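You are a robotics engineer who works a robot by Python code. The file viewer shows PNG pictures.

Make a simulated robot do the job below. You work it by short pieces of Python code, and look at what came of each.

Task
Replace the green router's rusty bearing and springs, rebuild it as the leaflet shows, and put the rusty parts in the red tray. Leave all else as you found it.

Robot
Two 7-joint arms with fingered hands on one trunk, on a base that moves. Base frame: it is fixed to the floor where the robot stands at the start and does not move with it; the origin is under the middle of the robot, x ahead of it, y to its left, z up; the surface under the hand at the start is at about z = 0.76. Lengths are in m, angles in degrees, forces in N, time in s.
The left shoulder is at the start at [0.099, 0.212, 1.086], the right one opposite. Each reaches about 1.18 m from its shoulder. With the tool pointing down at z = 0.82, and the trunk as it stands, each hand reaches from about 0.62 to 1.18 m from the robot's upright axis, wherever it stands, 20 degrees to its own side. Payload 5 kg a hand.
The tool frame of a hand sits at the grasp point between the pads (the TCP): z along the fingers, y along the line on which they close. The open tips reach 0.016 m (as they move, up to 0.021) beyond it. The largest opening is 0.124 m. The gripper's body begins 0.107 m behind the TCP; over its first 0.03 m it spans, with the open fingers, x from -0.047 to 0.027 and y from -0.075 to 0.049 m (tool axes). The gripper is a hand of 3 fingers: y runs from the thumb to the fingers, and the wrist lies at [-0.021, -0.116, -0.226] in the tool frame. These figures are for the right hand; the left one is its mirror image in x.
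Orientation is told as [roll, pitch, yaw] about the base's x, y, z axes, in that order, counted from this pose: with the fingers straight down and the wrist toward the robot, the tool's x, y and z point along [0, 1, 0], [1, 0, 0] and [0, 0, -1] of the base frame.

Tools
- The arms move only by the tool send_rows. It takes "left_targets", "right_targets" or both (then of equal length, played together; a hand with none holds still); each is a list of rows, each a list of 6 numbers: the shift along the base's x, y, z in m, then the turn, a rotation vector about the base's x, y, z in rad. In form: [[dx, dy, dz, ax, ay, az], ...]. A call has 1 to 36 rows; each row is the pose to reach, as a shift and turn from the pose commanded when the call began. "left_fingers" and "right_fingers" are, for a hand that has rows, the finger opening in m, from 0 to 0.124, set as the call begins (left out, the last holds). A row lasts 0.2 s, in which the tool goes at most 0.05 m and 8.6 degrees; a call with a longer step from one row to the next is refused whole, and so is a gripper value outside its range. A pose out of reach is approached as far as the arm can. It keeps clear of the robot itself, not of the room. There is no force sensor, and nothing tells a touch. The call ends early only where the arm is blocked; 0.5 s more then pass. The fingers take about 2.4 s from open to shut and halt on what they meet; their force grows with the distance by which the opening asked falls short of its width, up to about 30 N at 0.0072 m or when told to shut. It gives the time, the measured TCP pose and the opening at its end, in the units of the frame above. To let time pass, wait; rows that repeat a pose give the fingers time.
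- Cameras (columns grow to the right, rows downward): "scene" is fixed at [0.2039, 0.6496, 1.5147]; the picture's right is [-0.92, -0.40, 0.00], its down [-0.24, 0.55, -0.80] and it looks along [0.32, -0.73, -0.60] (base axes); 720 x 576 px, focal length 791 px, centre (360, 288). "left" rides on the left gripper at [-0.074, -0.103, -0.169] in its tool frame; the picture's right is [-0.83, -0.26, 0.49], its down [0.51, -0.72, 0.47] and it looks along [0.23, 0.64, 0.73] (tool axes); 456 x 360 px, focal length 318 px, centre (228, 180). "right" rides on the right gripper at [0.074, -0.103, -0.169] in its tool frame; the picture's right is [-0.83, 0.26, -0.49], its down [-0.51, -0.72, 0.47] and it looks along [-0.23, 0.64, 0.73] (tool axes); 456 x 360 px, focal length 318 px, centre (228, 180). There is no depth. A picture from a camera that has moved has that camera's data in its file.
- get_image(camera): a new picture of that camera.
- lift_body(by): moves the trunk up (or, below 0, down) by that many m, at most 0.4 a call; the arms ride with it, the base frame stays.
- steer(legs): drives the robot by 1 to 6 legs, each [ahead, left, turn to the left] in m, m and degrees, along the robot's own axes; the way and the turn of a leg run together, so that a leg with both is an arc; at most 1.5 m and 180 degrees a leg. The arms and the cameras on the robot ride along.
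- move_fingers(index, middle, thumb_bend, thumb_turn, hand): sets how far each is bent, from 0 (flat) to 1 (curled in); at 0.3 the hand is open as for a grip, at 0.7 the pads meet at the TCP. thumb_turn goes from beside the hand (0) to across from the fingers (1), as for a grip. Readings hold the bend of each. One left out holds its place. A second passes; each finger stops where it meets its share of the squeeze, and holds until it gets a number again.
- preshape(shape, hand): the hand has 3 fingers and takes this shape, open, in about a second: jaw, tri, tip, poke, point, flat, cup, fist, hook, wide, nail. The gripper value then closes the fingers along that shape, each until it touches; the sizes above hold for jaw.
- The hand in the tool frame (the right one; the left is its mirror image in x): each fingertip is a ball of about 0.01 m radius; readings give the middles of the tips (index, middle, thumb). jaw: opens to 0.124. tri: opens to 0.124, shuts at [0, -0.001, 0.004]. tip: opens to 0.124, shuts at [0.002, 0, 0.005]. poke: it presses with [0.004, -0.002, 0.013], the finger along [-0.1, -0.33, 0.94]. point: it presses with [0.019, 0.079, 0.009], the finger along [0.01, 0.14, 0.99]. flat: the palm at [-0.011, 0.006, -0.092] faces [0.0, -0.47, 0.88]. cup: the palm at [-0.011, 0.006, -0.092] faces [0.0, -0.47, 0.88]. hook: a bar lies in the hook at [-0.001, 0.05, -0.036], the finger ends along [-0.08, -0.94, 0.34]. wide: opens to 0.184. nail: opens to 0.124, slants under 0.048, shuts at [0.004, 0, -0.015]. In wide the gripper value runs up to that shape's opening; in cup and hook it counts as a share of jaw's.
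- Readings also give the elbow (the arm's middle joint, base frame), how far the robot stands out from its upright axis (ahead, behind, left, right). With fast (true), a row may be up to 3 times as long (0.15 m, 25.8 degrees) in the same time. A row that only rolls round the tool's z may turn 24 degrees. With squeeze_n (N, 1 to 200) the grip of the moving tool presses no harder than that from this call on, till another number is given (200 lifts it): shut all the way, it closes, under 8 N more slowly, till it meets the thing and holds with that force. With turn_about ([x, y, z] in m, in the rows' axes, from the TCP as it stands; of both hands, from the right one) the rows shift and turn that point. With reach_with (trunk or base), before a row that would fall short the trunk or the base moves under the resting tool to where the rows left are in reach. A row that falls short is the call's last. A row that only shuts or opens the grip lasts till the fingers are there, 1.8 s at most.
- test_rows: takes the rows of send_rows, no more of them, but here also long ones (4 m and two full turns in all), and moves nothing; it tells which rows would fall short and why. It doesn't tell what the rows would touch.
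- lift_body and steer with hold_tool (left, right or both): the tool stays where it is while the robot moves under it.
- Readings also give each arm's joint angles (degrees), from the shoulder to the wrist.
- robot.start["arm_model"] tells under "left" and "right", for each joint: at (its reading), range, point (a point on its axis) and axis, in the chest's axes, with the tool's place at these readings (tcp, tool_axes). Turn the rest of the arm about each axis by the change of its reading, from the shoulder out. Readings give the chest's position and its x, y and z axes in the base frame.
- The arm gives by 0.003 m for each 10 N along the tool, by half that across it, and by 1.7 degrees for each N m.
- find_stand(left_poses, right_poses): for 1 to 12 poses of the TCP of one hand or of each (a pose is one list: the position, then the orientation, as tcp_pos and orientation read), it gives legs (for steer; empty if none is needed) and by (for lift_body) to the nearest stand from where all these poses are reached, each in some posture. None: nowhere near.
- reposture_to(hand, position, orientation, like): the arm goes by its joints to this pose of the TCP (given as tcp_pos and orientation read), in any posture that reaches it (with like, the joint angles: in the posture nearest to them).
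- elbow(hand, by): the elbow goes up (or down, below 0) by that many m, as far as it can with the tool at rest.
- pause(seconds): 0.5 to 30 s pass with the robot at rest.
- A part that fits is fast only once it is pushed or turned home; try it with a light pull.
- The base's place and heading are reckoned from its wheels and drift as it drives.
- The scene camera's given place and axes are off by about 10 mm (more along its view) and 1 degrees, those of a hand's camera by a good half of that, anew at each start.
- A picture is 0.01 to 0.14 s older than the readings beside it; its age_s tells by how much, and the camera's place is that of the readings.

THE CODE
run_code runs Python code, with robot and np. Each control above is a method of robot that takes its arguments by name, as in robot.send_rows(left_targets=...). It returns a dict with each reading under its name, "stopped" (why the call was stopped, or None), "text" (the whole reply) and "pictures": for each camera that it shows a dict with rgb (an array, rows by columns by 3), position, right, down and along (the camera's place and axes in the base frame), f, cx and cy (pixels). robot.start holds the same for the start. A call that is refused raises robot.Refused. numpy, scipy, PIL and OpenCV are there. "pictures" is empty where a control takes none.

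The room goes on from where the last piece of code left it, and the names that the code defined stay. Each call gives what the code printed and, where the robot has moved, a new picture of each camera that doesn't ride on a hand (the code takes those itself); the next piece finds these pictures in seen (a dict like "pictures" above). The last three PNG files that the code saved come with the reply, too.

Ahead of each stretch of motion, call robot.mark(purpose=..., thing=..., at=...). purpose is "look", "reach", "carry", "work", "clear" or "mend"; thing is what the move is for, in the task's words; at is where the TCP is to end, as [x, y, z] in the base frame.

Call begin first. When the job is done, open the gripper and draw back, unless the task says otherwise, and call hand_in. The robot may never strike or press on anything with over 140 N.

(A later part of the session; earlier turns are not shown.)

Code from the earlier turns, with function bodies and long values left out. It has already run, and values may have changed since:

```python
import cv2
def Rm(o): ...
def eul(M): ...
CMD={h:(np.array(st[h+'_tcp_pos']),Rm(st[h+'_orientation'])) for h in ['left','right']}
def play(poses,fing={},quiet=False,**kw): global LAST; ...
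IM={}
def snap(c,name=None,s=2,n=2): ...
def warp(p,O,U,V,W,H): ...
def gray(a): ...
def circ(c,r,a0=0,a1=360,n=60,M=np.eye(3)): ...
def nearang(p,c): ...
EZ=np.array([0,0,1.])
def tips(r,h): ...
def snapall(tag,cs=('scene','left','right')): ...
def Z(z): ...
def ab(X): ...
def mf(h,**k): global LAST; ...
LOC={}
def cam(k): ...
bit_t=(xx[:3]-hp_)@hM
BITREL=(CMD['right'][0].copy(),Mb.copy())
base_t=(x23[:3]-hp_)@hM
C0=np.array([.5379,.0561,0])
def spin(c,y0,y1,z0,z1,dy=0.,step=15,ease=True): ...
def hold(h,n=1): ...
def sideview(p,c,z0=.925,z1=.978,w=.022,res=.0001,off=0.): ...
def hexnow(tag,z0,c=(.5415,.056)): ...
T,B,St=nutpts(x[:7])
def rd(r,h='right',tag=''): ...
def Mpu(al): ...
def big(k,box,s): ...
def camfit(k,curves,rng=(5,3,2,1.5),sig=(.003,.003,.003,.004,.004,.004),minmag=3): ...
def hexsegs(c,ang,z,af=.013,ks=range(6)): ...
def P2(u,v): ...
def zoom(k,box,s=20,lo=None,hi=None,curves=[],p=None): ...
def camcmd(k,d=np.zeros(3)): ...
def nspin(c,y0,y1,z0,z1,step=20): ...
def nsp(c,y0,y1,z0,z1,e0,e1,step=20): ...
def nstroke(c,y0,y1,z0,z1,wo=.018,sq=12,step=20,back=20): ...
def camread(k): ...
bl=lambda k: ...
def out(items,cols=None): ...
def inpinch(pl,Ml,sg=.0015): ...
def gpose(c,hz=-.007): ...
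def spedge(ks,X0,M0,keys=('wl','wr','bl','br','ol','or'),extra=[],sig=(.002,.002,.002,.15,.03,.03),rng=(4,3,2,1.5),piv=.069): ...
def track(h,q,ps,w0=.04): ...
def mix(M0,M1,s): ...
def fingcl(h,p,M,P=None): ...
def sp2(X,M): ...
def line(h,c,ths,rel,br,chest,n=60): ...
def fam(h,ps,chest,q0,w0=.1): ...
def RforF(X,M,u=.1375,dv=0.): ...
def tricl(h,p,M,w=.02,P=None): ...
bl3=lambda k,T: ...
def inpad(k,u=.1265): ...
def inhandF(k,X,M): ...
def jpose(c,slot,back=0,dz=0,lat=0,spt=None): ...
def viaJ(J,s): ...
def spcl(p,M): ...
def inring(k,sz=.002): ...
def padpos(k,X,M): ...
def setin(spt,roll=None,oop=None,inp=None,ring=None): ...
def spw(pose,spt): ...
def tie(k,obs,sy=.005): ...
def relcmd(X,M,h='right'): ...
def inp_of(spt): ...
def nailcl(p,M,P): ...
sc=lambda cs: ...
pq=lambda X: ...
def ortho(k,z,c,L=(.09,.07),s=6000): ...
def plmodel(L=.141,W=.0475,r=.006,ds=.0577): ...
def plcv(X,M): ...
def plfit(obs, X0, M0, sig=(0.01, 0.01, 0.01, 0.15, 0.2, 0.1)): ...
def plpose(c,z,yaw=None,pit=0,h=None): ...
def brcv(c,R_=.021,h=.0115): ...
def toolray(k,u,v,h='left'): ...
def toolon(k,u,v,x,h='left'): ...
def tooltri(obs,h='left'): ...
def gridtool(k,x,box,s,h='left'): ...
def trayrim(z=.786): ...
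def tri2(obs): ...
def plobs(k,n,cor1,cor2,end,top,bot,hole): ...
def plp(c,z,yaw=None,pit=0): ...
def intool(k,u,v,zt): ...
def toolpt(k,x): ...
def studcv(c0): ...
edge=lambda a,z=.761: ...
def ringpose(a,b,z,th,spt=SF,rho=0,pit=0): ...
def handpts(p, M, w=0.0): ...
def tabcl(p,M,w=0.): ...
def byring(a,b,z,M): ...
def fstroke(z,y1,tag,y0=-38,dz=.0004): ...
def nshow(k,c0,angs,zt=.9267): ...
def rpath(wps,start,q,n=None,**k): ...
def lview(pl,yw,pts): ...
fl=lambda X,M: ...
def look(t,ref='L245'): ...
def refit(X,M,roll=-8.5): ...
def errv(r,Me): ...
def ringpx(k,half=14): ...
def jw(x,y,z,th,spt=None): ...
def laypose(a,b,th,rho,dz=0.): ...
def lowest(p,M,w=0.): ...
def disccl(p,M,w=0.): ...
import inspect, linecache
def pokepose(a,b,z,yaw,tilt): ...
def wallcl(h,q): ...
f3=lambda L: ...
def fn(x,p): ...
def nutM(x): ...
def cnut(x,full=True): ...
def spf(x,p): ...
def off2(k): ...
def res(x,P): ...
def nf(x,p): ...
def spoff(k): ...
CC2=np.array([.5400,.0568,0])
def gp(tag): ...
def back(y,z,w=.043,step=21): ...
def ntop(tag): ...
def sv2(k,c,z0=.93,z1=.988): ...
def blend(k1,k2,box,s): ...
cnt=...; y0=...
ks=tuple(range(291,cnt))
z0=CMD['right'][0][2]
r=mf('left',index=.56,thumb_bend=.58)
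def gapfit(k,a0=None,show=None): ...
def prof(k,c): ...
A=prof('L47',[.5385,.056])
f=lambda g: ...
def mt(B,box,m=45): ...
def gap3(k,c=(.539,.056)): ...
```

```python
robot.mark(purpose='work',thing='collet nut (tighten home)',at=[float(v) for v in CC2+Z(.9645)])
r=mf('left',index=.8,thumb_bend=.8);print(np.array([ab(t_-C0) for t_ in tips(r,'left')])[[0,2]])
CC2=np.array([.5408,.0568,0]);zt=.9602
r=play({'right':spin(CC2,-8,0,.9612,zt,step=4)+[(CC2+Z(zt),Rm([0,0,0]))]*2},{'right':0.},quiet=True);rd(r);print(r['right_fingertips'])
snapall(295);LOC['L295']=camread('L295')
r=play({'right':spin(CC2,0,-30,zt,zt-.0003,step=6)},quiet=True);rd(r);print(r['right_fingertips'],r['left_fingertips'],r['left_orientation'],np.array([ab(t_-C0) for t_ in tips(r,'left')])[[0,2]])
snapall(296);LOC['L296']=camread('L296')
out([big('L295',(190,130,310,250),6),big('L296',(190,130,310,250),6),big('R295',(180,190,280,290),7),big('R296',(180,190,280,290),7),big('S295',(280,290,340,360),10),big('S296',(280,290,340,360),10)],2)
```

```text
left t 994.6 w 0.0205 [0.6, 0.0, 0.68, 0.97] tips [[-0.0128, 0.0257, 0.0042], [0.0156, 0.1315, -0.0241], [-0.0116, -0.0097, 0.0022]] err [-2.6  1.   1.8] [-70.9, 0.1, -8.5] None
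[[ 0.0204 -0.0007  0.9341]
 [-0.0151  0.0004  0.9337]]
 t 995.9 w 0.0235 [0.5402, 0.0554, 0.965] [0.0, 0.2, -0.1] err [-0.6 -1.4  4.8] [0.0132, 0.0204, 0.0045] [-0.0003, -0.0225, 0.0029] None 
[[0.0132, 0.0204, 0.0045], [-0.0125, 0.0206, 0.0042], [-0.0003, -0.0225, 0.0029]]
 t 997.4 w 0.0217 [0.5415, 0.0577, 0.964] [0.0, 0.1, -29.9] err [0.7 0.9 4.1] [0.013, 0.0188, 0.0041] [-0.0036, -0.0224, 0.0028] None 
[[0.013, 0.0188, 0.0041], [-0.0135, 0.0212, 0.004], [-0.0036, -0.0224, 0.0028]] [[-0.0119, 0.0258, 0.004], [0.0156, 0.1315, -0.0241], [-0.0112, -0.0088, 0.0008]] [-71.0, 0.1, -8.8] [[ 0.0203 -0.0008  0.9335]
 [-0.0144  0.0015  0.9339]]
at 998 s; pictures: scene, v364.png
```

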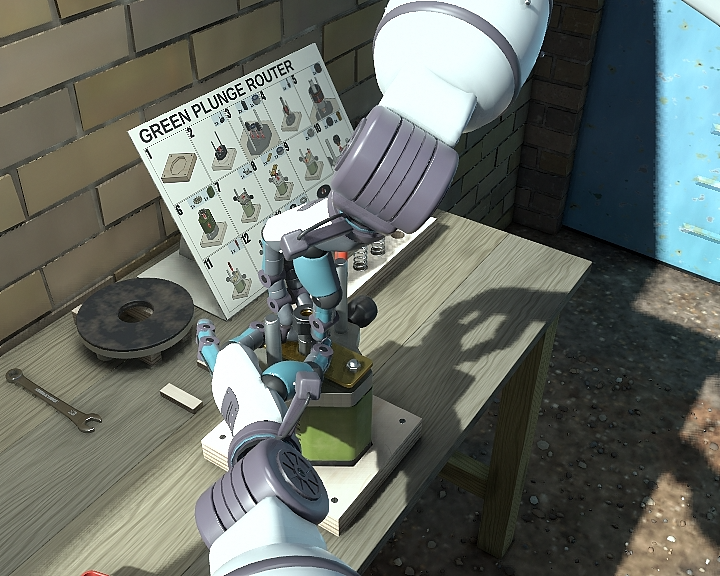

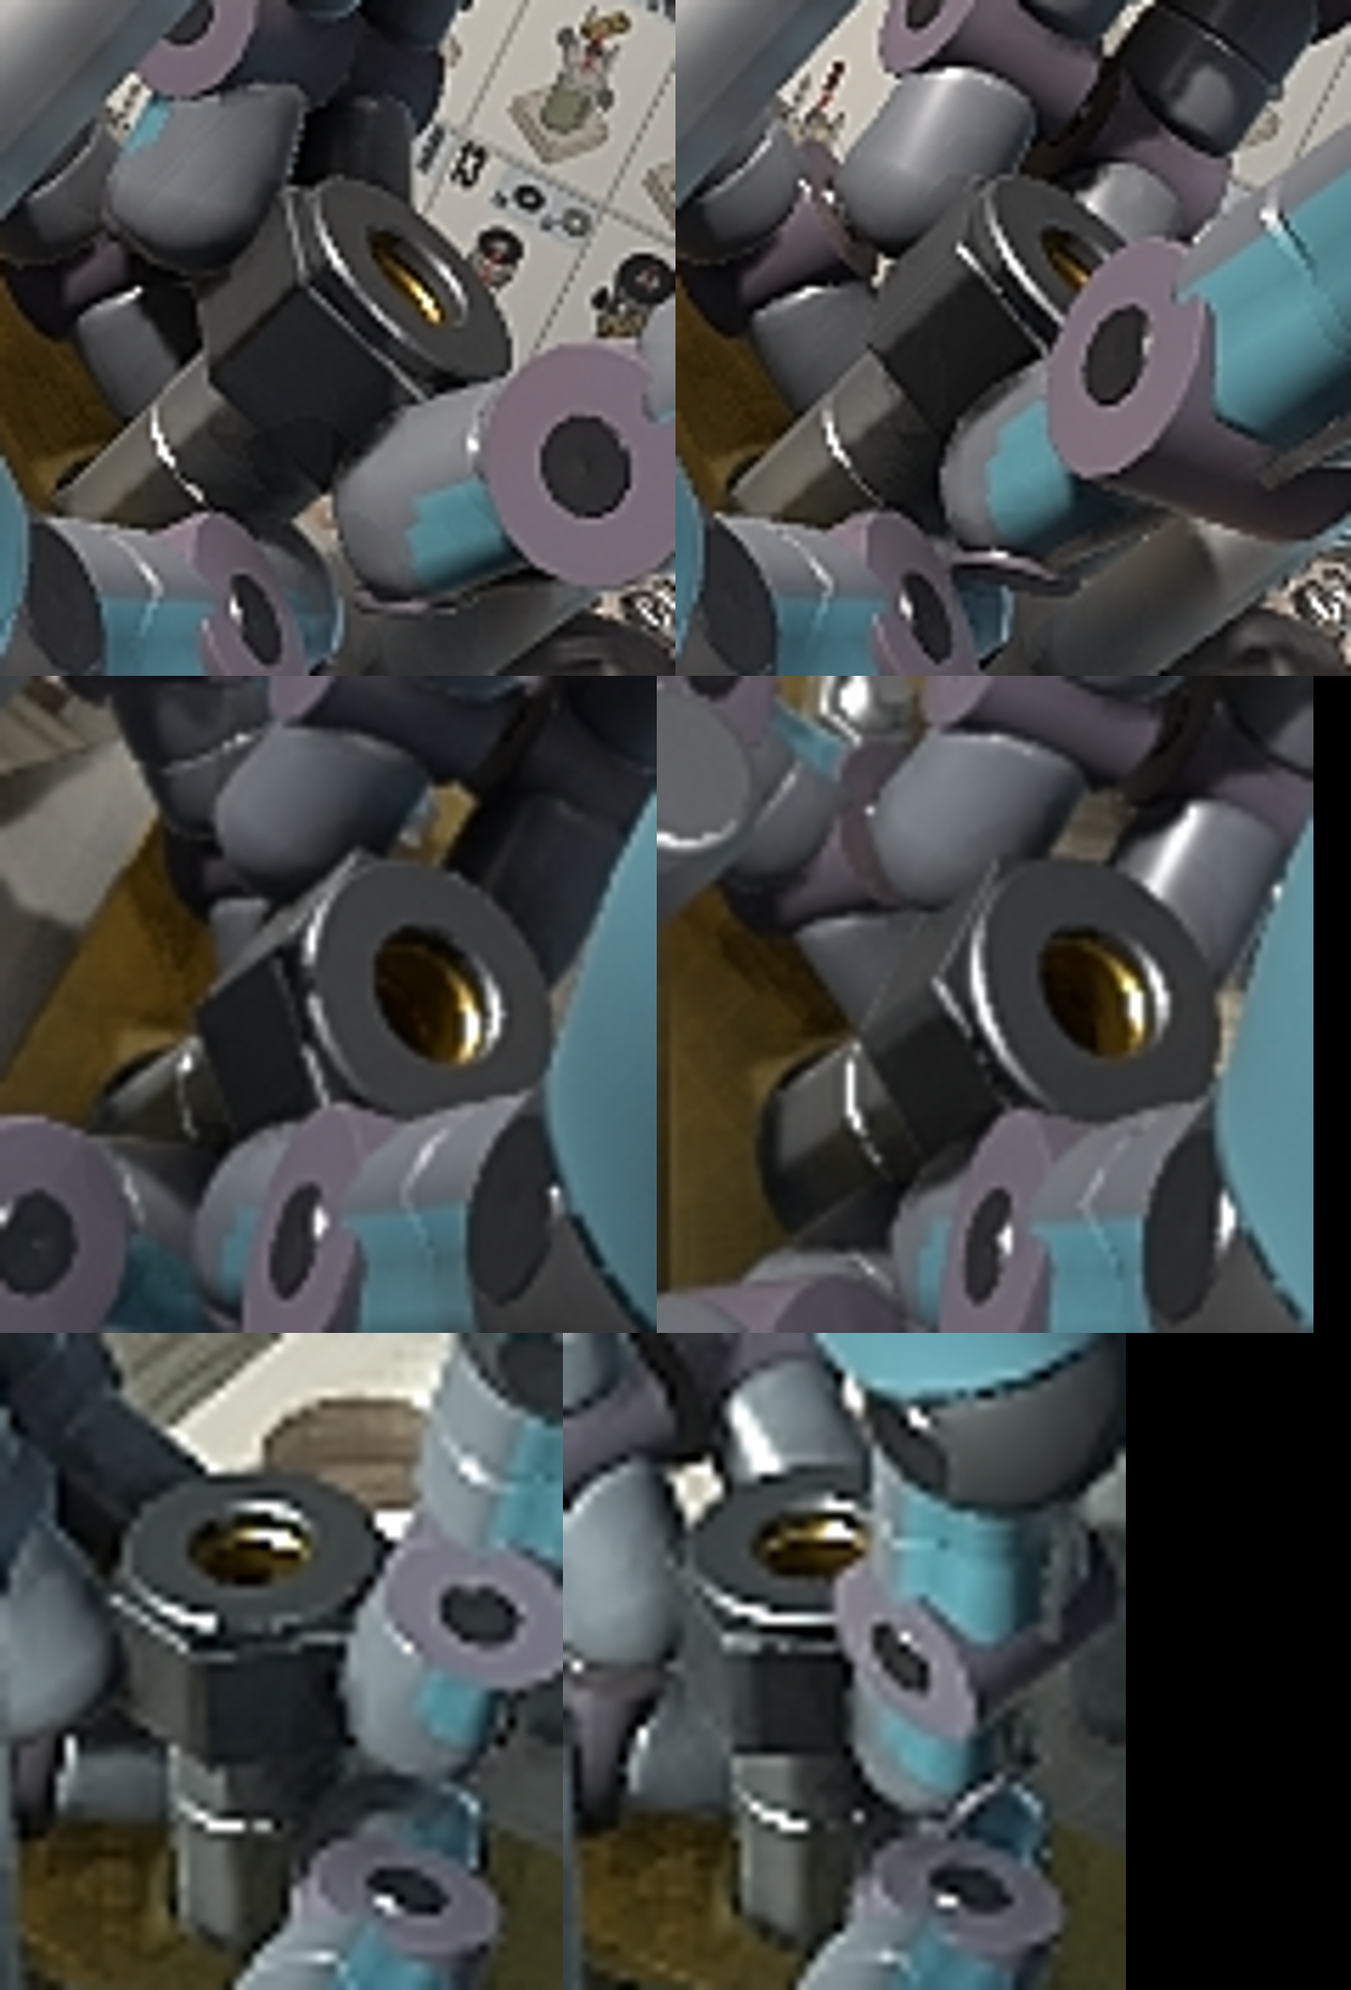

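```python
r=play({'right':spin(CC2,-30,-62,zt-.0003,zt-.0005,step=6.5)},quiet=True);rd(r);print(r['right_fingertips'],r['left_fingertips'],r['left_orientation'],np.array([ab(t_-C0) for t_ in tips(r,'left')])[[0,2]])
snapall(297);LOC['L297']=camread('L297')
r=back(-5,zt+.0005,.043);snapall(298);LOC['L298']=camread('L298');LOC['R298']=camread('R298');print(r['left_fingertips'])
gap3('L298');print(hexnow(298,.9505,(.5395,.056)))
out([big('R297',(180,190,280,290),6),sv2('L294',[.539,.056]),sv2('L298',[.54,.056]),big('S294',(290,295,328,350),10),big('S298',(290,295,328,350),10)],5)
```

```text
t 999.2 w 0.0174 [0.5405, 0.0584, 0.9642] [0.0, -0.1, -61.6] err [-0.3  1.6  4.5] [0.0127, 0.016, 0.0039] [-0.0062, -0.0158, 0.0018] None 
[[0.0127, 0.016, 0.0039], [-0.0125, 0.0179, 0.0038], [-0.0062, -0.0158, 0.0018]] [[-0.0123, 0.0248, 0.0039], [0.0156, 0.1315, -0.0241], [-0.0121, -0.0066, 0.0007]] [-71.0, 0.1, -8.9] [[ 0.0181 -0.0018  0.9344]
 [-0.0133  0.0005  0.9353]]
open t 1001.5 w 0.0465 [0.5413, 0.0531, 0.9655] [-0.2, -0.3, -5.1] err [ 0.5 -3.7  4.8] [0.0113, 0.0358, 0.0049] [0.0001, -0.0342, 0.003] None 
[[-0.0117, 0.0248, 0.0042], [0.0156, 0.1315, -0.0241], [-0.012, -0.0083, 0.0011]]
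L298 hole (np.float64(-2.8), np.float64(1.2), 0.86) lower edge (np.float64(-2.3), np.float64(3.6), 0.46) groove (np.float64(-1.9), np.float64(1.9), 0.74)  => -0.7 1.7
(np.float64(29.092898297659026), np.float64(22.0), 0.001, -0.001)
at 1002 s; pictures: scene, v365.png
```

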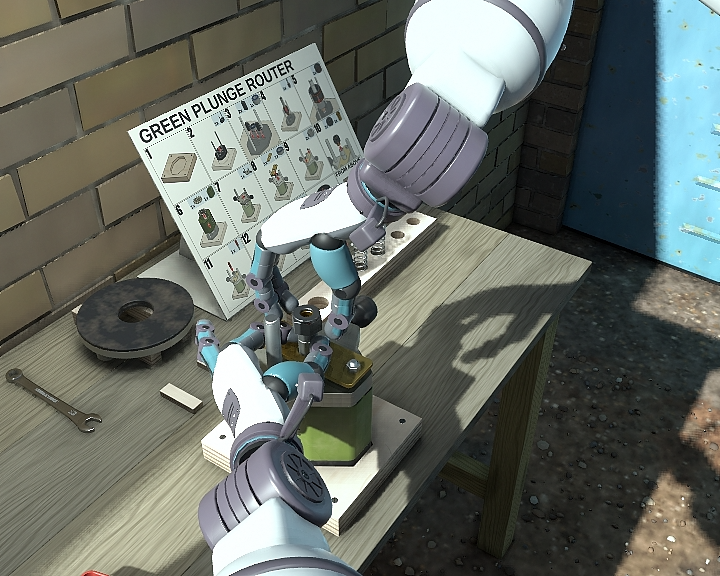

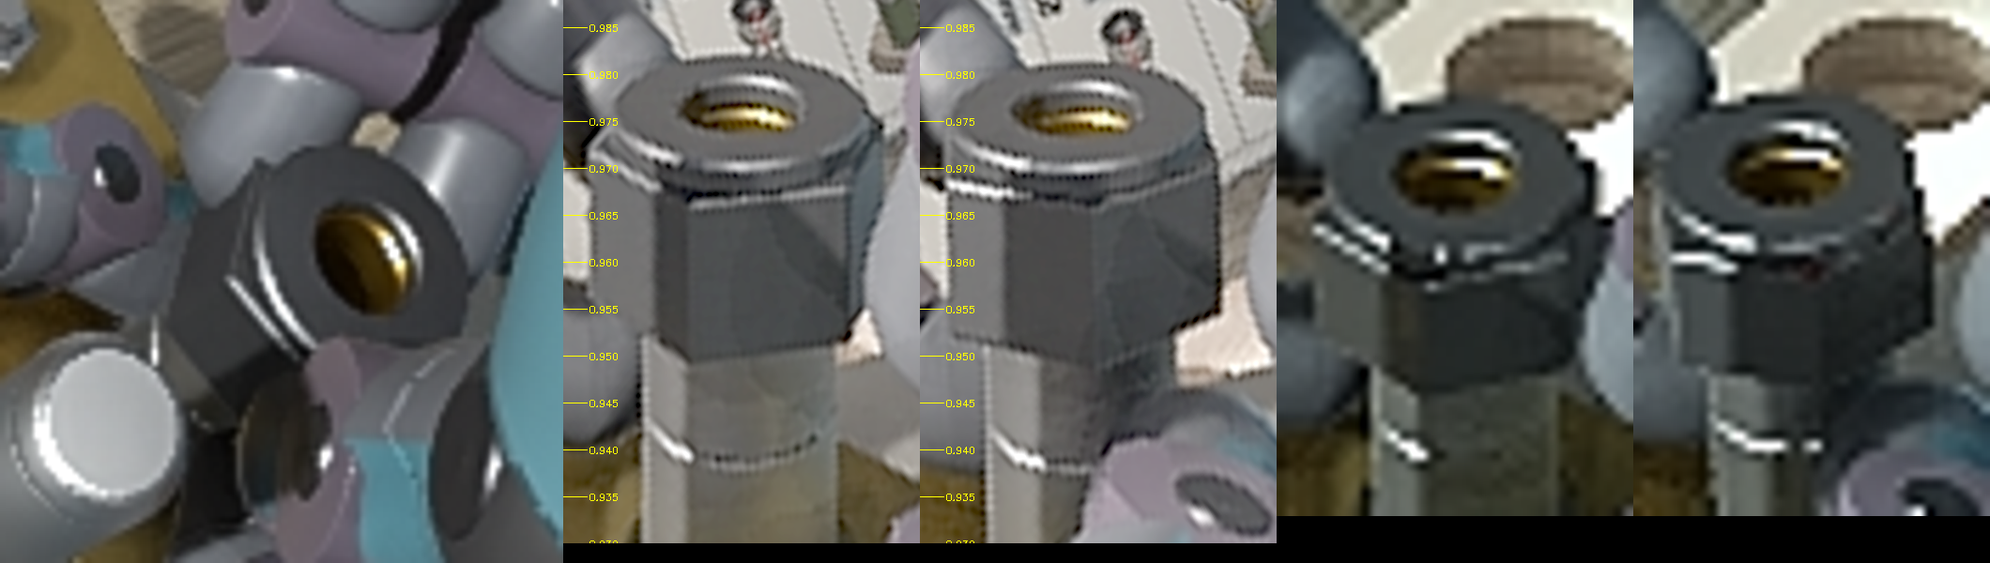

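```python
snap('left','L298b',0,n=8);LOC['L298b']=LOC['L298']|{'rgb':IM['L298b']['rgb']}
zt=.9632
r=play({'right':[(CC2+Z(zt+.001),Rm([0,0,-5]))]+spin(CC2,-5,21,zt+.001,zt,step=13)},quiet=True);rd(r)
r=play({'right':hold('right',2)+spin(CC2,21,-62,zt,zt-.0008,step=8.3)},{'right':0.},quiet=True);rd(r);print(r['right_fingertips'],r['left_fingertips'],np.array([ab(t_-C0) for t_ in tips(r,'left')])[[0,2]])
r=play({'right':hold('right',2)+spin(CC2,-62,-10,zt+.002,zt+.004,step=18)},{'right':.044},quiet=True);rd(r)
snapall(299);LOC['L299']=camread('L299');snap('left','L299b',0,n=8);LOC['L299b']=LOC['L298']|{'rgb':IM['L299b']['rgb']}
print(hexnow(299,.9505,(.5395,.056)))
A0=A;A=prof('L298b',[.5405,.056]);B=prof('L299b',[.5405,.056]);print('top',mt(B,(70,70,300,185),30),'hole',mt(B,(110,85,260,160),30),'groove',mt(B,(65,450,175,520),30))
out([sv2('L298b',[.5405,.056]),sv2('L299b',[.5405,.056]),big('S298',(290,295,328,350),10),big('S299',(290,295,328,350),10)],4)
```

```text
t 1002.7 w 0.0404 [0.5401, 0.0559, 0.9666] [-0.2, -0.3, 21.2] err [-0.7 -0.9  3.4] [0.0118, 0.0292, 0.0046] [0.0, -0.0317, 0.0036] None 
 t 1006.1 w 0.0175 [0.5414, 0.0568, 0.968] [0.3, -0.4, -61.8] err [0.6 0.  5.6] [0.0117, 0.0142, 0.0044] [-0.004, -0.0163, 0.0025] None 
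[[0.0117, 0.0142, 0.0044], [-0.0104, 0.0218, 0.0047], [-0.004, -0.0163, 0.0025]] [[-0.0122, 0.0239, 0.0042], [0.0156, 0.1315, -0.0241], [-0.0113, -0.0067, 0.0]] [[ 0.0189  0.0034  0.9353]
 [-0.0118  0.0068  0.9358]]
Traceback (most recent call last):
  File "code469", line 6, in <module>
    r=play({'right':hold('right',2)+spin(CC2,-62,-10,zt+.002,zt+.004,step=18)},{'right':.044},quiet=True);rd(r)
  File "code4", line 40, in play
    r=robot.send_rows(**args); LAST=r
Refused: row 3 steps farther than a row can; nothing moved
at 1006 s; pictures: scene
```

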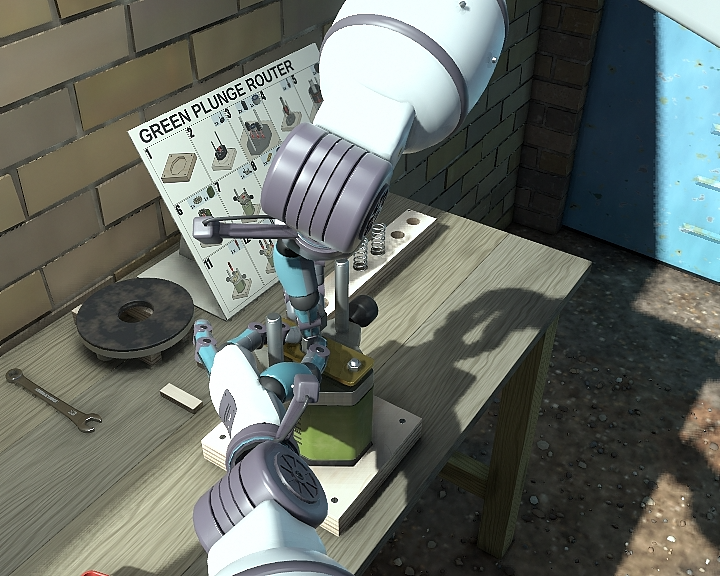

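```python
robot.mark(purpose='clear',thing='collet nut',at=[float(v) for v in CC2+Z(.975)])
z0=CMD['right'][0][2]
r=play({'right':hold('right',2)+spin(CC2,-62,-10,z0,z0+.005,step=17.5)},{'right':.044},quiet=True);rd(r)
r=mf('left',index=.54,thumb_bend=.56);print(np.array([ab(t_-C0) for t_ in tips(r,'left')])[[0,2]])
snapall(299);LOC['L299']=camread('L299');snap('left','L299b',0,n=8);LOC['L299b']=LOC['L294']|{'rgb':IM['L299b']['rgb']}
print(hexnow(299,.9505,(.5395,.056)))
A0=A;A=prof('L294b',[.539,.056]);B=prof('L299b',[.539,.056]);print('top',mt(B,(70,70,300,185),30),'hole',mt(B,(110,85,260,160),30),'groove',mt(B,(75,450,290,520),30))
out([sv2('L294b',[.539,.056]),sv2('L299b',[.539,.056]),big('S294',(290,295,328,350),10),big('S299',(290,295,328,350),10),big('S47',(290,295,328,350),10),blend('S47','S299',(230,250,400,490),4),blend('S279','S299',(230,250,400,490),4)],5)
```

```text
t 1008.6 w 0.0459 [0.5406, 0.0575, 0.9727] [-0.2, 0.1, -9.9] err [-0.2  0.7  5.3] [0.0116, 0.0324, 0.0055] [0.0002, -0.0334, 0.0034] None 
left t 1009.8 w 0.0527 [0.54, 0.0, 0.57, 0.95] tips [[-0.0092, 0.0341, 0.0049], [0.0156, 0.1315, -0.0241], [-0.0102, -0.0332, 0.0039]] err [-2.5 -0.3  4.2] [-71.0, 0.0, -8.6] None
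[[ 0.0291 -0.0013  0.9329]
 [-0.0382 -0.0026  0.9342]]
(np.float64(29.141374495722218), np.float64(2.0), 0.001, -0.001)
top (np.float64(0.6), np.float64(0.8), 0.84) hole (np.float64(0.6), np.float64(0.8), 0.92) groove (np.float64(0.7), np.float64(1.1), 0.86)
at 1010 s; pictures: scene, v366.png
```

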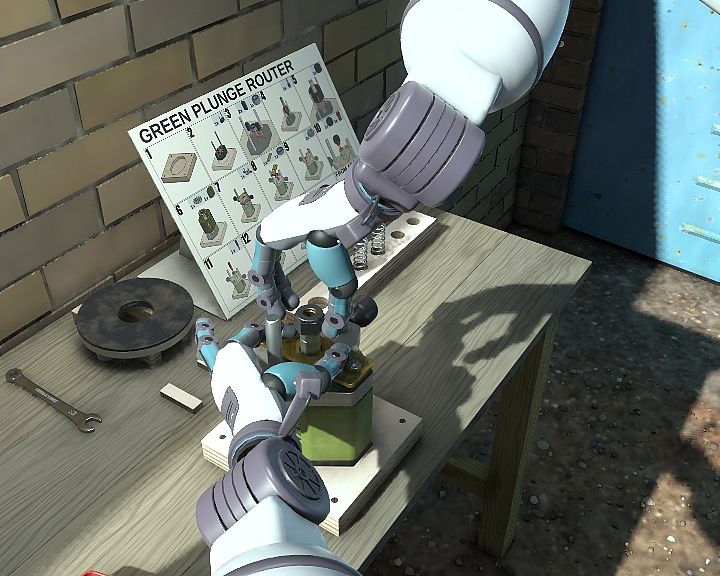

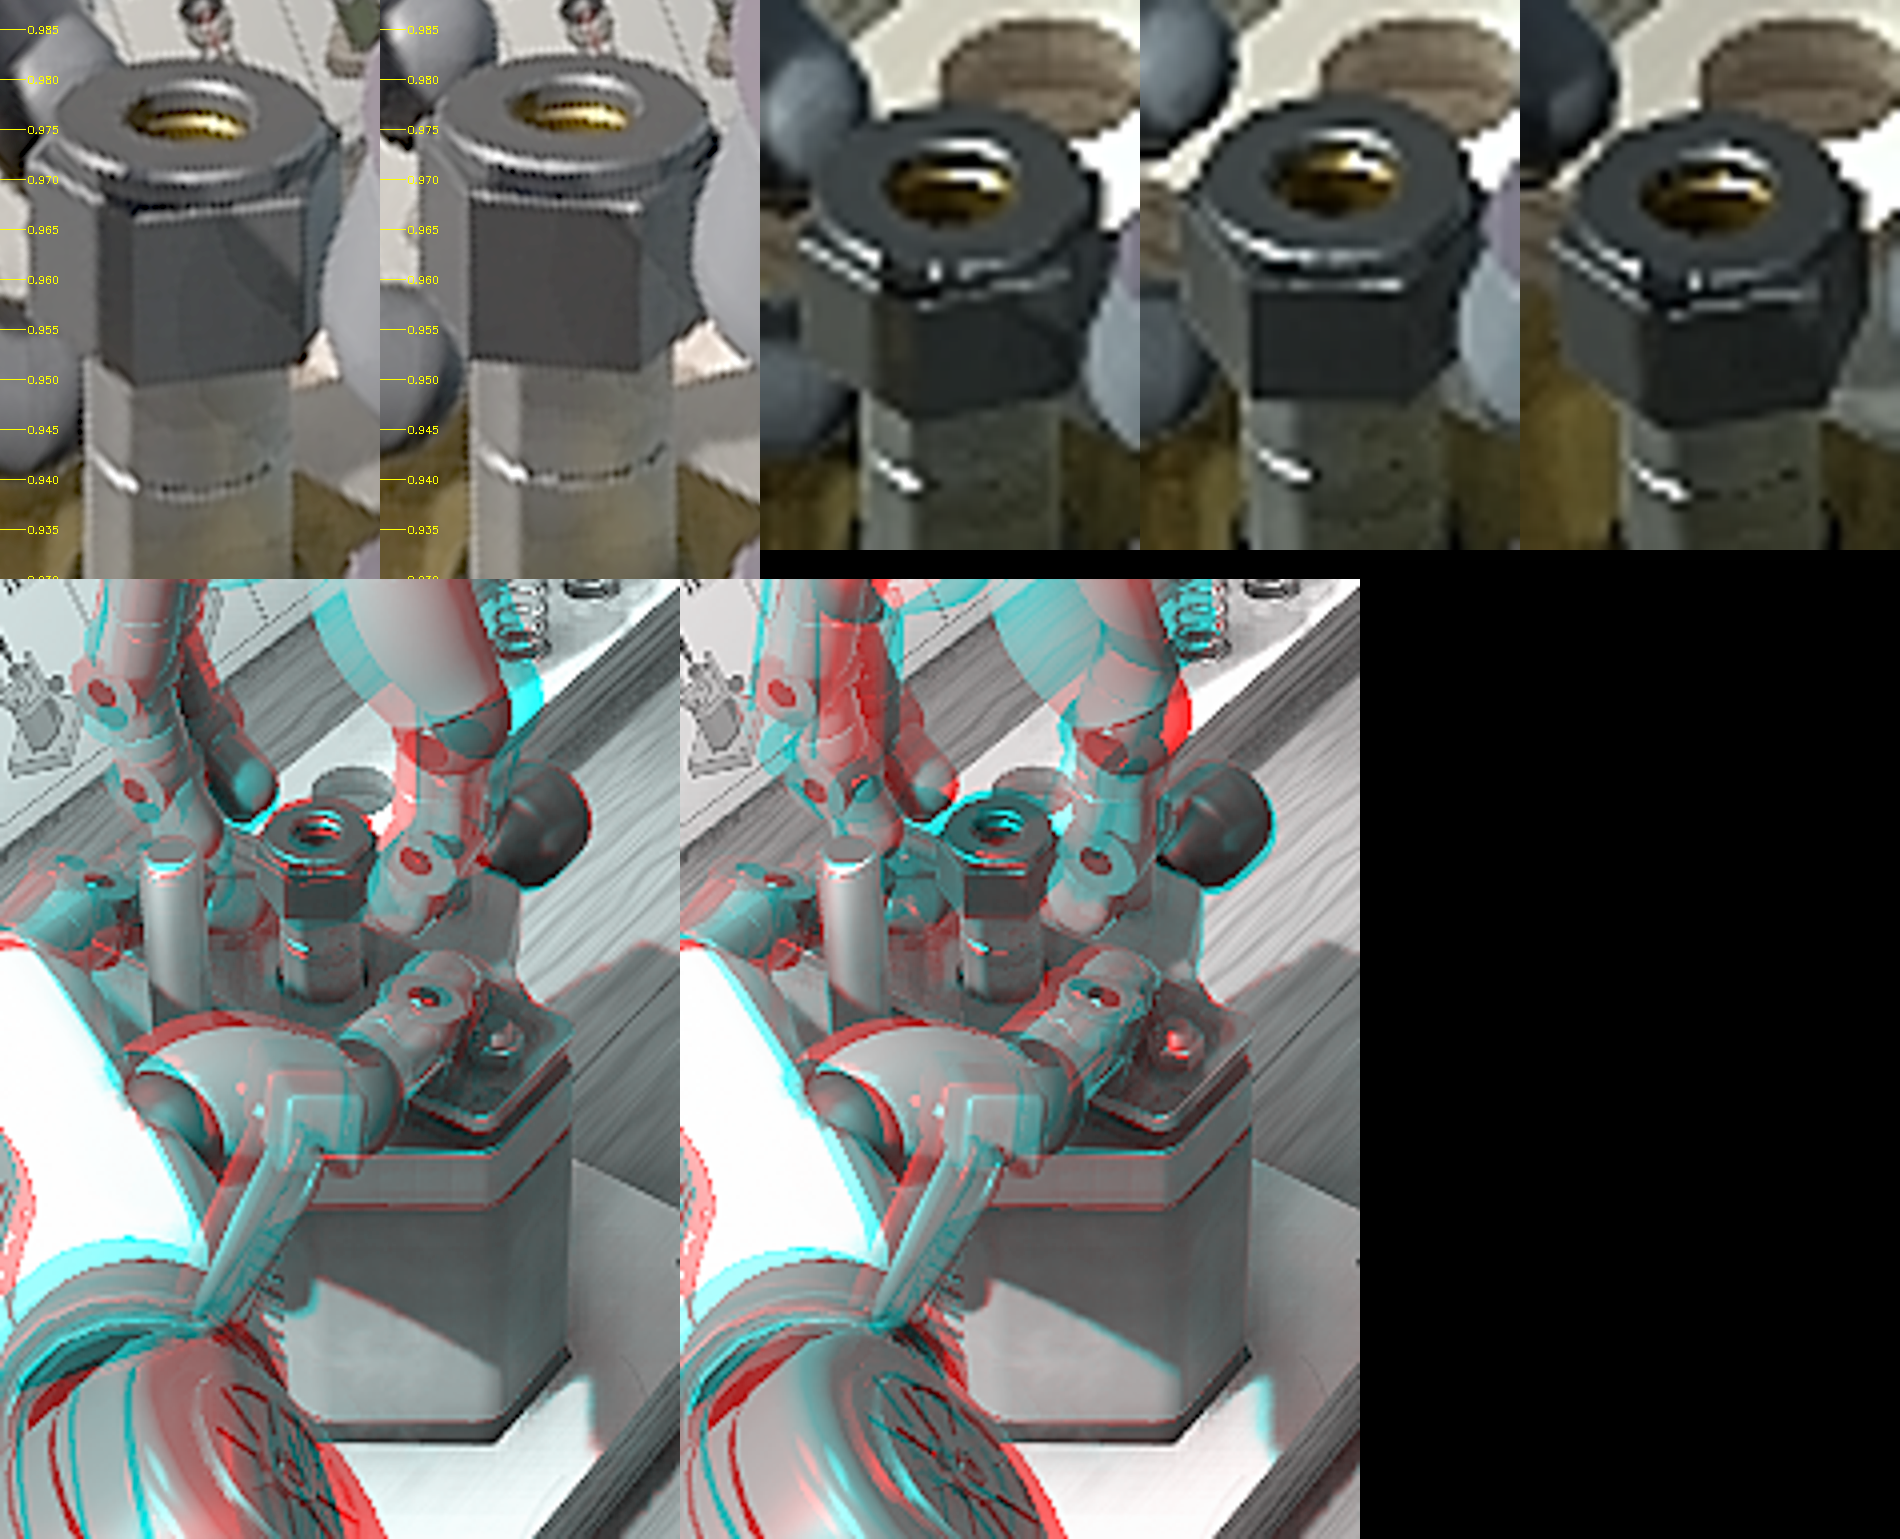

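```python
def svz(k,c,res=.00005):
    p=cam(k);a=np.radians(nearang(p,c));d=np.array([np.cos(a),np.sin(a),0]);u=np.array([-d[1],d[0],0])
    im=warp(p,np.r_[c[:2],.986]-u*.018+d*.011,u*res,-EZ*res,int(.036/res),int(.054/res))[0];return (255*(im/255.)**.55).astype('u1')
ims=[svz('L47',[.5385,.056]),np.roll(svz('L294b',[.539,.056]),50,0),np.roll(svz('L299b',[.5384,.056]),72,0)]
for im in ims:
    for y in range(0,im.shape[0],40): im[y,::6]=(255,255,0)
out(ims)
def smatch(k1,k2,uv,h=7,s=8):
    f=lambda k,m:(lambda g:cv2.GaussianBlur(g,(0,0),3)-cv2.GaussianBlur(g,(0,0),20))(np.sqrt(gray(big(k,(uv[0]-h-m,uv[1]-h-m,uv[0]+h+m,uv[1]+h+m),s)).astype('f4')))
    T=f(k1,4)[4*s:-4*s,4*s:-4*s];c=cv2.matchTemplate(f(k2,4),T,cv2.TM_CCOEFF_NORMED);j,i=np.unravel_index(c.argmax(),c.shape);return round(i/s-4,2),round(j/s-4,2),round(float(c.max()),2)
for nm,uv in(('cL top',(272,321)),('knobR',(370,304)),('knobR low',(370,323)),('plate corner',(351,385)),('frame corner',(351,400)),('bottom corner',(353,461)),('bottom right',(370,445)),('board screw',(334,500)),('rack hole',(322,300))):
    print(nm,[smatch('S47',k,uv) for k in('S279','S290','S294','S299')])
```

```text
cL top [(np.float64(-1.0), np.float64(-1.0), 0.8), (np.float64(0.12), np.float64(-1.88), 0.69), (np.float64(-0.5), np.float64(-1.12), 0.8), (np.float64(0.0), np.float64(-1.88), 0.76)]
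knobR [(np.float64(1.25), np.float64(-0.62), 0.91), (np.float64(0.62), np.float64(-0.62), 0.94), (np.float64(0.62), np.float64(-0.38), 0.96), (np.float64(0.75), np.float64(-0.62), 0.94)]
knobR low [(np.float64(2.12), np.float64(0.25), 0.94), (np.float64(0.25), np.float64(-0.88), 0.96), (np.float64(0.12), np.float64(-0.25), 0.98), (np.float64(0.5), np.float64(-1.0), 0.98)]
plate corner [(np.float64(-0.88), np.float64(-0.25), 0.87), (np.float64(-0.5), np.float64(-1.0), 0.91), (np.float64(-0.88), np.float64(-0.12), 0.87), (np.float64(-0.12), np.float64(-1.0), 0.94)]
frame corner [(np.float64(-0.38), np.float64(0.0), 0.94), (np.float64(-1.25), np.float64(-1.12), 0.94), (np.float64(-0.25), np.float64(-1.0), 0.95), (np.float64(-1.25), np.float64(-1.12), 0.95)]
bottom corner [(np.float64(0.0), np.float64(0.0), 0.99), (np.float64(0.12), np.float64(-0.12), 0.98), (np.float64(0.0), np.float64(0.0), 0.99), (np.float64(0.0), np.float64(0.0), 0.99)]
bottom right [(np.float64(0.0), np.float64(0.12), 0.89), (np.float64(0.0), np.float64(-0.25), 0.93), (np.float64(0.0), np.float64(-0.12), 0.96), (np.float64(0.12), np.float64(-0.25), 0.95)]
board screw [(np.float64(0.0), np.float64(0.0), 1.0), (np.float64(0.12), np.float64(0.0), 0.83), (np.float64(0.12), np.float64(0.0), 0.82), (np.float64(0.12), np.float64(0.0), 0.81)]
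rack hole [(np.float64(-3.62), np.float64(-0.12), 0.31), (np.float64(0.0), np.float64(-0.12), 0.85), (np.float64(-0.25), np.float64(0.0), 0.91), (np.float64(-0.12), np.float64(0.0), 0.82)]
at 1010 s; pictures: v367.png
```

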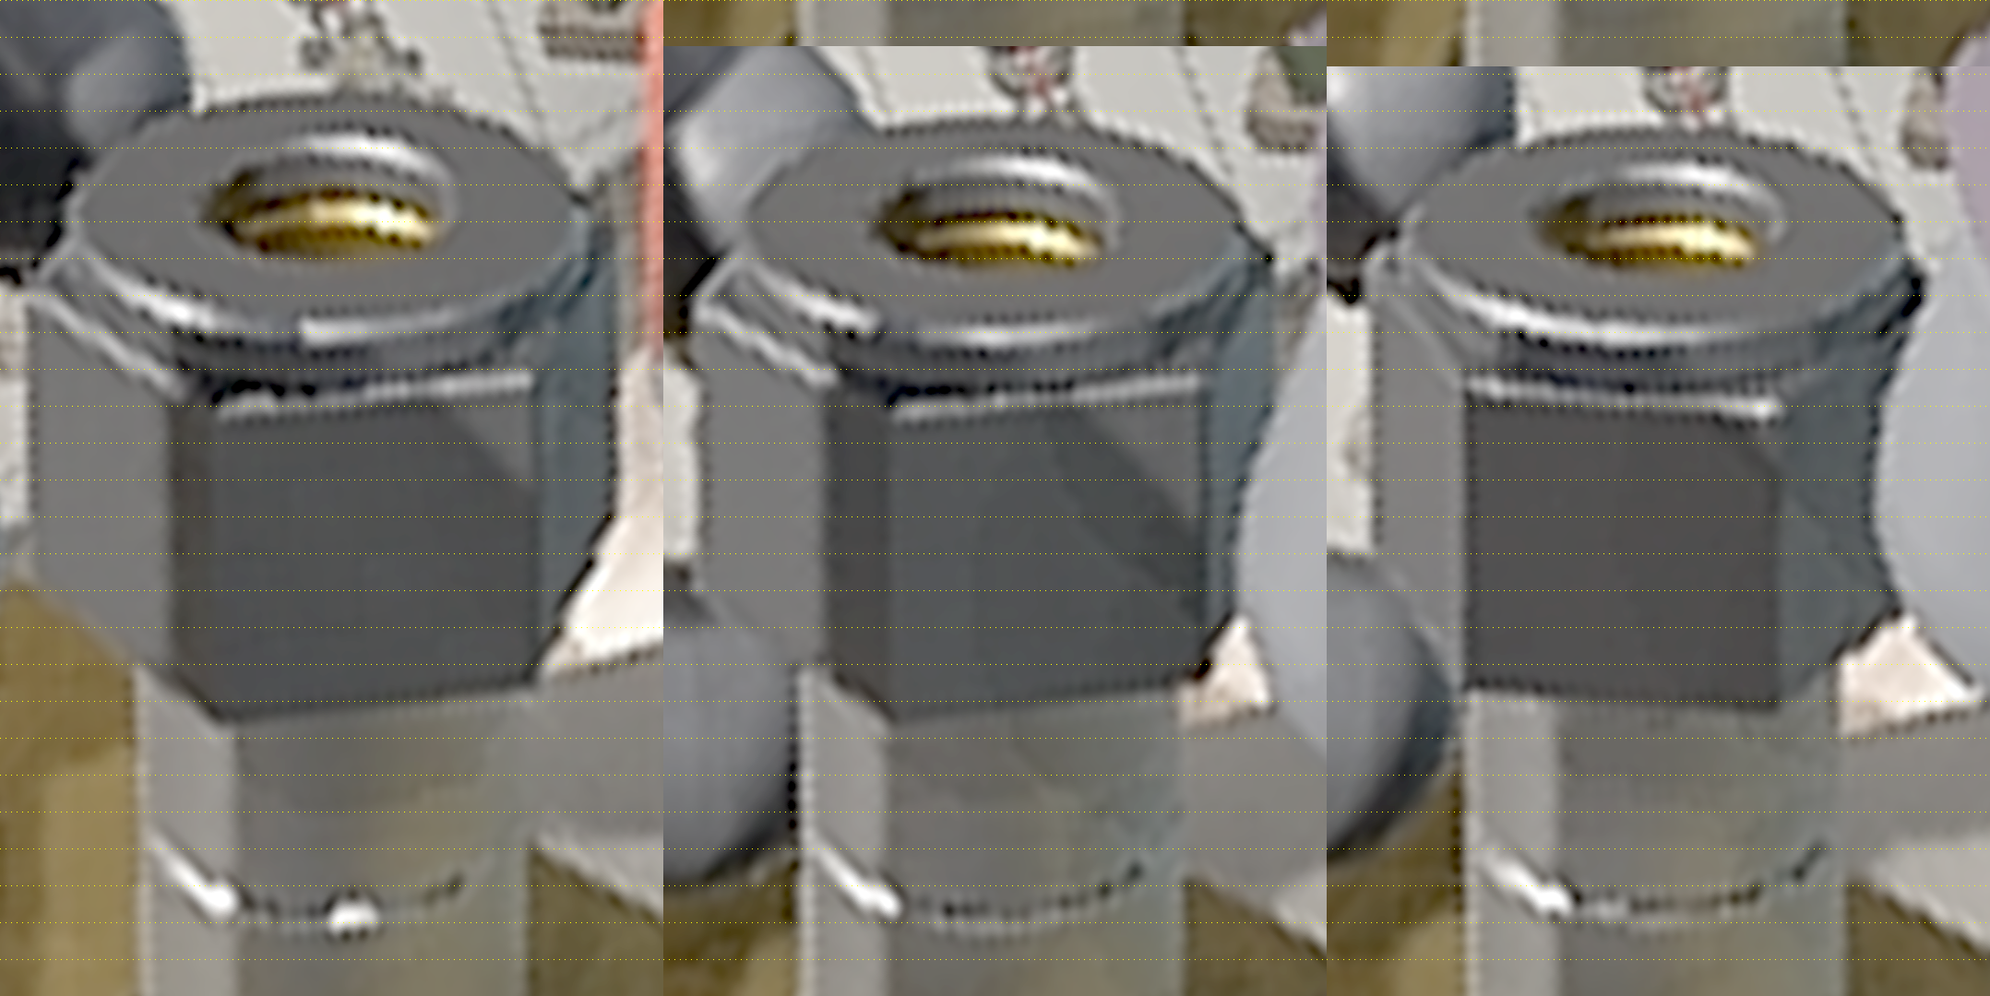

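```python
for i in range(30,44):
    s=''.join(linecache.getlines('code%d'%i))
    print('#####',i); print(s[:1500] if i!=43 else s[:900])
print(BITREL[0],eul(BITREL[1]),bit_t,base_t)
```

```text
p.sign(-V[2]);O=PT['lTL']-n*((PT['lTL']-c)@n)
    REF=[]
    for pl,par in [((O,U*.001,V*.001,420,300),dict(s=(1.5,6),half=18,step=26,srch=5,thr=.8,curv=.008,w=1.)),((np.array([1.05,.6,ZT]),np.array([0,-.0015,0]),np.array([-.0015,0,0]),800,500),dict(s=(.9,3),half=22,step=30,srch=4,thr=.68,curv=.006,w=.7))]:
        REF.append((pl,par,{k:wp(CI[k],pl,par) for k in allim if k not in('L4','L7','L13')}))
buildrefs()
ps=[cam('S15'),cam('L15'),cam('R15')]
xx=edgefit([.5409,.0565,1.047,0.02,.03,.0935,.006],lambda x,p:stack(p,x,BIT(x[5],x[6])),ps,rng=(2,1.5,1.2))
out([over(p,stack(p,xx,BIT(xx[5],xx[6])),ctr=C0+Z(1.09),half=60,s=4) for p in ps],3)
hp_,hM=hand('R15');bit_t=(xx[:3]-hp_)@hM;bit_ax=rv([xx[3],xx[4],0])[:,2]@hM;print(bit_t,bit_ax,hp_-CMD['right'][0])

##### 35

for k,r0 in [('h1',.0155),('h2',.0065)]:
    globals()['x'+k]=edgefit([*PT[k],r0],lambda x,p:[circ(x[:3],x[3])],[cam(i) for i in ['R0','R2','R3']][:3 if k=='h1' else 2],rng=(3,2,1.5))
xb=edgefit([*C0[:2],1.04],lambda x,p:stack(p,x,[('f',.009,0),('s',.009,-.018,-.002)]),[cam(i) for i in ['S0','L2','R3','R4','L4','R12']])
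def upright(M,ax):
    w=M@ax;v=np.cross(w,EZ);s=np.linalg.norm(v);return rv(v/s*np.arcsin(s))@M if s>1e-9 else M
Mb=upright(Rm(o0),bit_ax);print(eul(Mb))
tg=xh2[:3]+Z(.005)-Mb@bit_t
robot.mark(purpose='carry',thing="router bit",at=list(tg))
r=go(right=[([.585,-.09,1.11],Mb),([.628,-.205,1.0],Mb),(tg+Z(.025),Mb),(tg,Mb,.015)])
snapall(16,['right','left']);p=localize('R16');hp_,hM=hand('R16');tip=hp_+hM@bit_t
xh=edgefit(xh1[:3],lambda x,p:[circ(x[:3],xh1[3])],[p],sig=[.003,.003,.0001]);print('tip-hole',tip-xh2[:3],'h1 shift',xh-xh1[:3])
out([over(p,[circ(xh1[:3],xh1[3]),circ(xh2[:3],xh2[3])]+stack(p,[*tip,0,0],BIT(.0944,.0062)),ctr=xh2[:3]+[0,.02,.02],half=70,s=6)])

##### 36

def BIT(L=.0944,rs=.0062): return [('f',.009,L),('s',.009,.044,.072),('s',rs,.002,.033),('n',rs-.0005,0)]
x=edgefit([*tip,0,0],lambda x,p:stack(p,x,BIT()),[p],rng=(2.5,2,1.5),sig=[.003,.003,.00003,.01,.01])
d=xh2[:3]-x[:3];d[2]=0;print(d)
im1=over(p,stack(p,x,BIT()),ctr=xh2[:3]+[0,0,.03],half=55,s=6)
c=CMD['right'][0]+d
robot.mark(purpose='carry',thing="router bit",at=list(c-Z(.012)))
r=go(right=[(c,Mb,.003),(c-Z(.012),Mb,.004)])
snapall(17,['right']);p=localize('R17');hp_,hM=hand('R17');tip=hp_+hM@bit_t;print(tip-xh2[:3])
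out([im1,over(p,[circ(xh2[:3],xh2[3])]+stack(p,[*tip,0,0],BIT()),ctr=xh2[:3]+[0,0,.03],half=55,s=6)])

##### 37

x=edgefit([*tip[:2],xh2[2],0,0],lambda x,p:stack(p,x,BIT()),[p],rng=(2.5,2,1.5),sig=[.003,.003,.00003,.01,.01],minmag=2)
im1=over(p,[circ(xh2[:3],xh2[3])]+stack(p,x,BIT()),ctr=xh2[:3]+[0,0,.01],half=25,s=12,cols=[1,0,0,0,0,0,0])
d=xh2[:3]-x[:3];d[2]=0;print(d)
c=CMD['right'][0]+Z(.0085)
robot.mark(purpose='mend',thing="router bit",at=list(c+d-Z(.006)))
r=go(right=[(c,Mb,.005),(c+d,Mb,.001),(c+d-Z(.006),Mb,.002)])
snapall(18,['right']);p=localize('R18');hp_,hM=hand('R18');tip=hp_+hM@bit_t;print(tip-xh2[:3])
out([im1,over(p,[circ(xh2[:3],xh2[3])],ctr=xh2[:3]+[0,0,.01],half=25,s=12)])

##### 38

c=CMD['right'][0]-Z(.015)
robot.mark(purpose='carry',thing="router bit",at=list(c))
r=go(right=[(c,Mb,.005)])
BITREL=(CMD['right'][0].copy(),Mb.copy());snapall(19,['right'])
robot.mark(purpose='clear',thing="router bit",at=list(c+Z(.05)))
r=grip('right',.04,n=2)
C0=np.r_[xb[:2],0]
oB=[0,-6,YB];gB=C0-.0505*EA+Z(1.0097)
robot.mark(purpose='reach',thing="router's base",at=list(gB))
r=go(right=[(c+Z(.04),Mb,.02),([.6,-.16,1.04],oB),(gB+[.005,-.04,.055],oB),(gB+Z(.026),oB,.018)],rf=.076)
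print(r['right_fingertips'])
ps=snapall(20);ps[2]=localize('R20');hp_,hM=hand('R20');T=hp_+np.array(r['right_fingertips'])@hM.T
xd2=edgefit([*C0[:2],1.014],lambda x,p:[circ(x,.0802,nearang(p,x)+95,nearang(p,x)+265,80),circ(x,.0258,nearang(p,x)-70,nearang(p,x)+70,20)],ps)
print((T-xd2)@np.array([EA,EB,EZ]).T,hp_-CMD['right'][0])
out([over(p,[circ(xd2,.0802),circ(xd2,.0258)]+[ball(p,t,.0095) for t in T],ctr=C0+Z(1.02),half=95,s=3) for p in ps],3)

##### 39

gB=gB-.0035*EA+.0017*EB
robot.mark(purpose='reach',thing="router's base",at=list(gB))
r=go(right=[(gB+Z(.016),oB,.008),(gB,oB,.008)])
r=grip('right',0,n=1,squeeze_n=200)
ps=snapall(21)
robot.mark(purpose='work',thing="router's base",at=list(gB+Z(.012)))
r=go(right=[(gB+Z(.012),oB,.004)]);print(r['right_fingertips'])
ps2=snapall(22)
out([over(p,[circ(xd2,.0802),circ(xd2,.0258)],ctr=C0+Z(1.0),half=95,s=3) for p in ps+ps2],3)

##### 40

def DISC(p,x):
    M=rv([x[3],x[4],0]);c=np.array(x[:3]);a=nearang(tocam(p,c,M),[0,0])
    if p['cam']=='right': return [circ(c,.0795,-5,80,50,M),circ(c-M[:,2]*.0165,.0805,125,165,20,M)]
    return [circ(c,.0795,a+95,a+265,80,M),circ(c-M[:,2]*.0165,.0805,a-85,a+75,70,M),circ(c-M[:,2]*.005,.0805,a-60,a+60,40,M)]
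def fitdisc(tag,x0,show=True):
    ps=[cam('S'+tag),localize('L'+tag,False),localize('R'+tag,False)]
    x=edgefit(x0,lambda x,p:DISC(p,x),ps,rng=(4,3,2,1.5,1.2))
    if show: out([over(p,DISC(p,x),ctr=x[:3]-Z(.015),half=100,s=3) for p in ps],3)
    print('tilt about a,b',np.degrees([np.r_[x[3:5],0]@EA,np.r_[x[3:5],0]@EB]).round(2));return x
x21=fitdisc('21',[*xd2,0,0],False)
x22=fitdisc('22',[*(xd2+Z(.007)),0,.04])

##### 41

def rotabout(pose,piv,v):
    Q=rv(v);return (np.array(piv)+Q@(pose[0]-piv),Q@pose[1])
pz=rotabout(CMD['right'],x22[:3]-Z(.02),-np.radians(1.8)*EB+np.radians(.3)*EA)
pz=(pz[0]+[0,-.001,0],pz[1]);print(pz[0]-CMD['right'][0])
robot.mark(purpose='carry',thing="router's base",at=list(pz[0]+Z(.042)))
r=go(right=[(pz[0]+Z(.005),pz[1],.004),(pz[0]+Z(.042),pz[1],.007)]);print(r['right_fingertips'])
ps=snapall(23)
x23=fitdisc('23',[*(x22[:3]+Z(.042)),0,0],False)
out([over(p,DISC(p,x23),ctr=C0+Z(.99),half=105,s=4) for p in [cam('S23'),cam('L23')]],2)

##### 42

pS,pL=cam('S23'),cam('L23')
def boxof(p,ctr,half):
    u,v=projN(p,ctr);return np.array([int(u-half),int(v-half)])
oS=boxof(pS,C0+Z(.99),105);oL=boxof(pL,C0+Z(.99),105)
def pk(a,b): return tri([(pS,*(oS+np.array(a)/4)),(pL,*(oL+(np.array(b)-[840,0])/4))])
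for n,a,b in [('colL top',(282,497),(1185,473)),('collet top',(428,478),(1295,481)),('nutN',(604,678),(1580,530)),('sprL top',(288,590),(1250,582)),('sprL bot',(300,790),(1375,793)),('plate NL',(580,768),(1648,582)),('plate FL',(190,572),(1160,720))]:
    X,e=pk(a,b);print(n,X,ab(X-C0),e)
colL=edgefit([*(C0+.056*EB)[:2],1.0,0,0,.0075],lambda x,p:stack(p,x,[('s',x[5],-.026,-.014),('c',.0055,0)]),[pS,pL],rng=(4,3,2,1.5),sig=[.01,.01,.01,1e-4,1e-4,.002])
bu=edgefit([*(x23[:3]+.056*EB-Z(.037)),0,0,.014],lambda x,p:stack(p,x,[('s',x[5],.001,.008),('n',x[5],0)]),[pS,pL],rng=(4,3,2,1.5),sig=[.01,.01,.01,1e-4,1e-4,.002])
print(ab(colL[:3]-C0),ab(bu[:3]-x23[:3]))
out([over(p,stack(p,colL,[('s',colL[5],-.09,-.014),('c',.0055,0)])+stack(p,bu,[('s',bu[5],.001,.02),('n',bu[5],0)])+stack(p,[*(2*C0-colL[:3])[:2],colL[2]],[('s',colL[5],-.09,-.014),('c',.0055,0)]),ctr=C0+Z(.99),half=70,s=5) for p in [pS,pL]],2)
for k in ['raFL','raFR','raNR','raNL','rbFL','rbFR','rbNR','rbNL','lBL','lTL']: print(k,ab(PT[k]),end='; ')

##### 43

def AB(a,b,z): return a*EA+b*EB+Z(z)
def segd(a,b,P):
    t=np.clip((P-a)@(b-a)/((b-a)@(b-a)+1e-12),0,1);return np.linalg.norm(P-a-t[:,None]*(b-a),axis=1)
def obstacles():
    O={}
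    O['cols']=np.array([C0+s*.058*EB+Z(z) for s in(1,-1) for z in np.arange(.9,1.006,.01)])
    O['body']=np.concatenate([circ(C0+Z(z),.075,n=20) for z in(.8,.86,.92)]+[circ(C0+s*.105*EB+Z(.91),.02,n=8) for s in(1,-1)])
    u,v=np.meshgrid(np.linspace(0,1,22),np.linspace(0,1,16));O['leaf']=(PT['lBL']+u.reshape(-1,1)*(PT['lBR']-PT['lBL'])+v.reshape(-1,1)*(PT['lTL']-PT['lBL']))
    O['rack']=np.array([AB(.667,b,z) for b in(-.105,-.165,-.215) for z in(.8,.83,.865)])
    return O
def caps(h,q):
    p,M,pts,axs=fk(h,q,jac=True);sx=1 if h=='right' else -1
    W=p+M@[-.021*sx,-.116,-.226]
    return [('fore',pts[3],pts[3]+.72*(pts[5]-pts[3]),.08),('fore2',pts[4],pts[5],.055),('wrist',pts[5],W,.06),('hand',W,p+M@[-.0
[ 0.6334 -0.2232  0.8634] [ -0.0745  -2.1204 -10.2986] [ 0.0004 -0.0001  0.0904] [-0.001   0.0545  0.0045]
at 1010 s; pictures: none, as the robot has not moved
```

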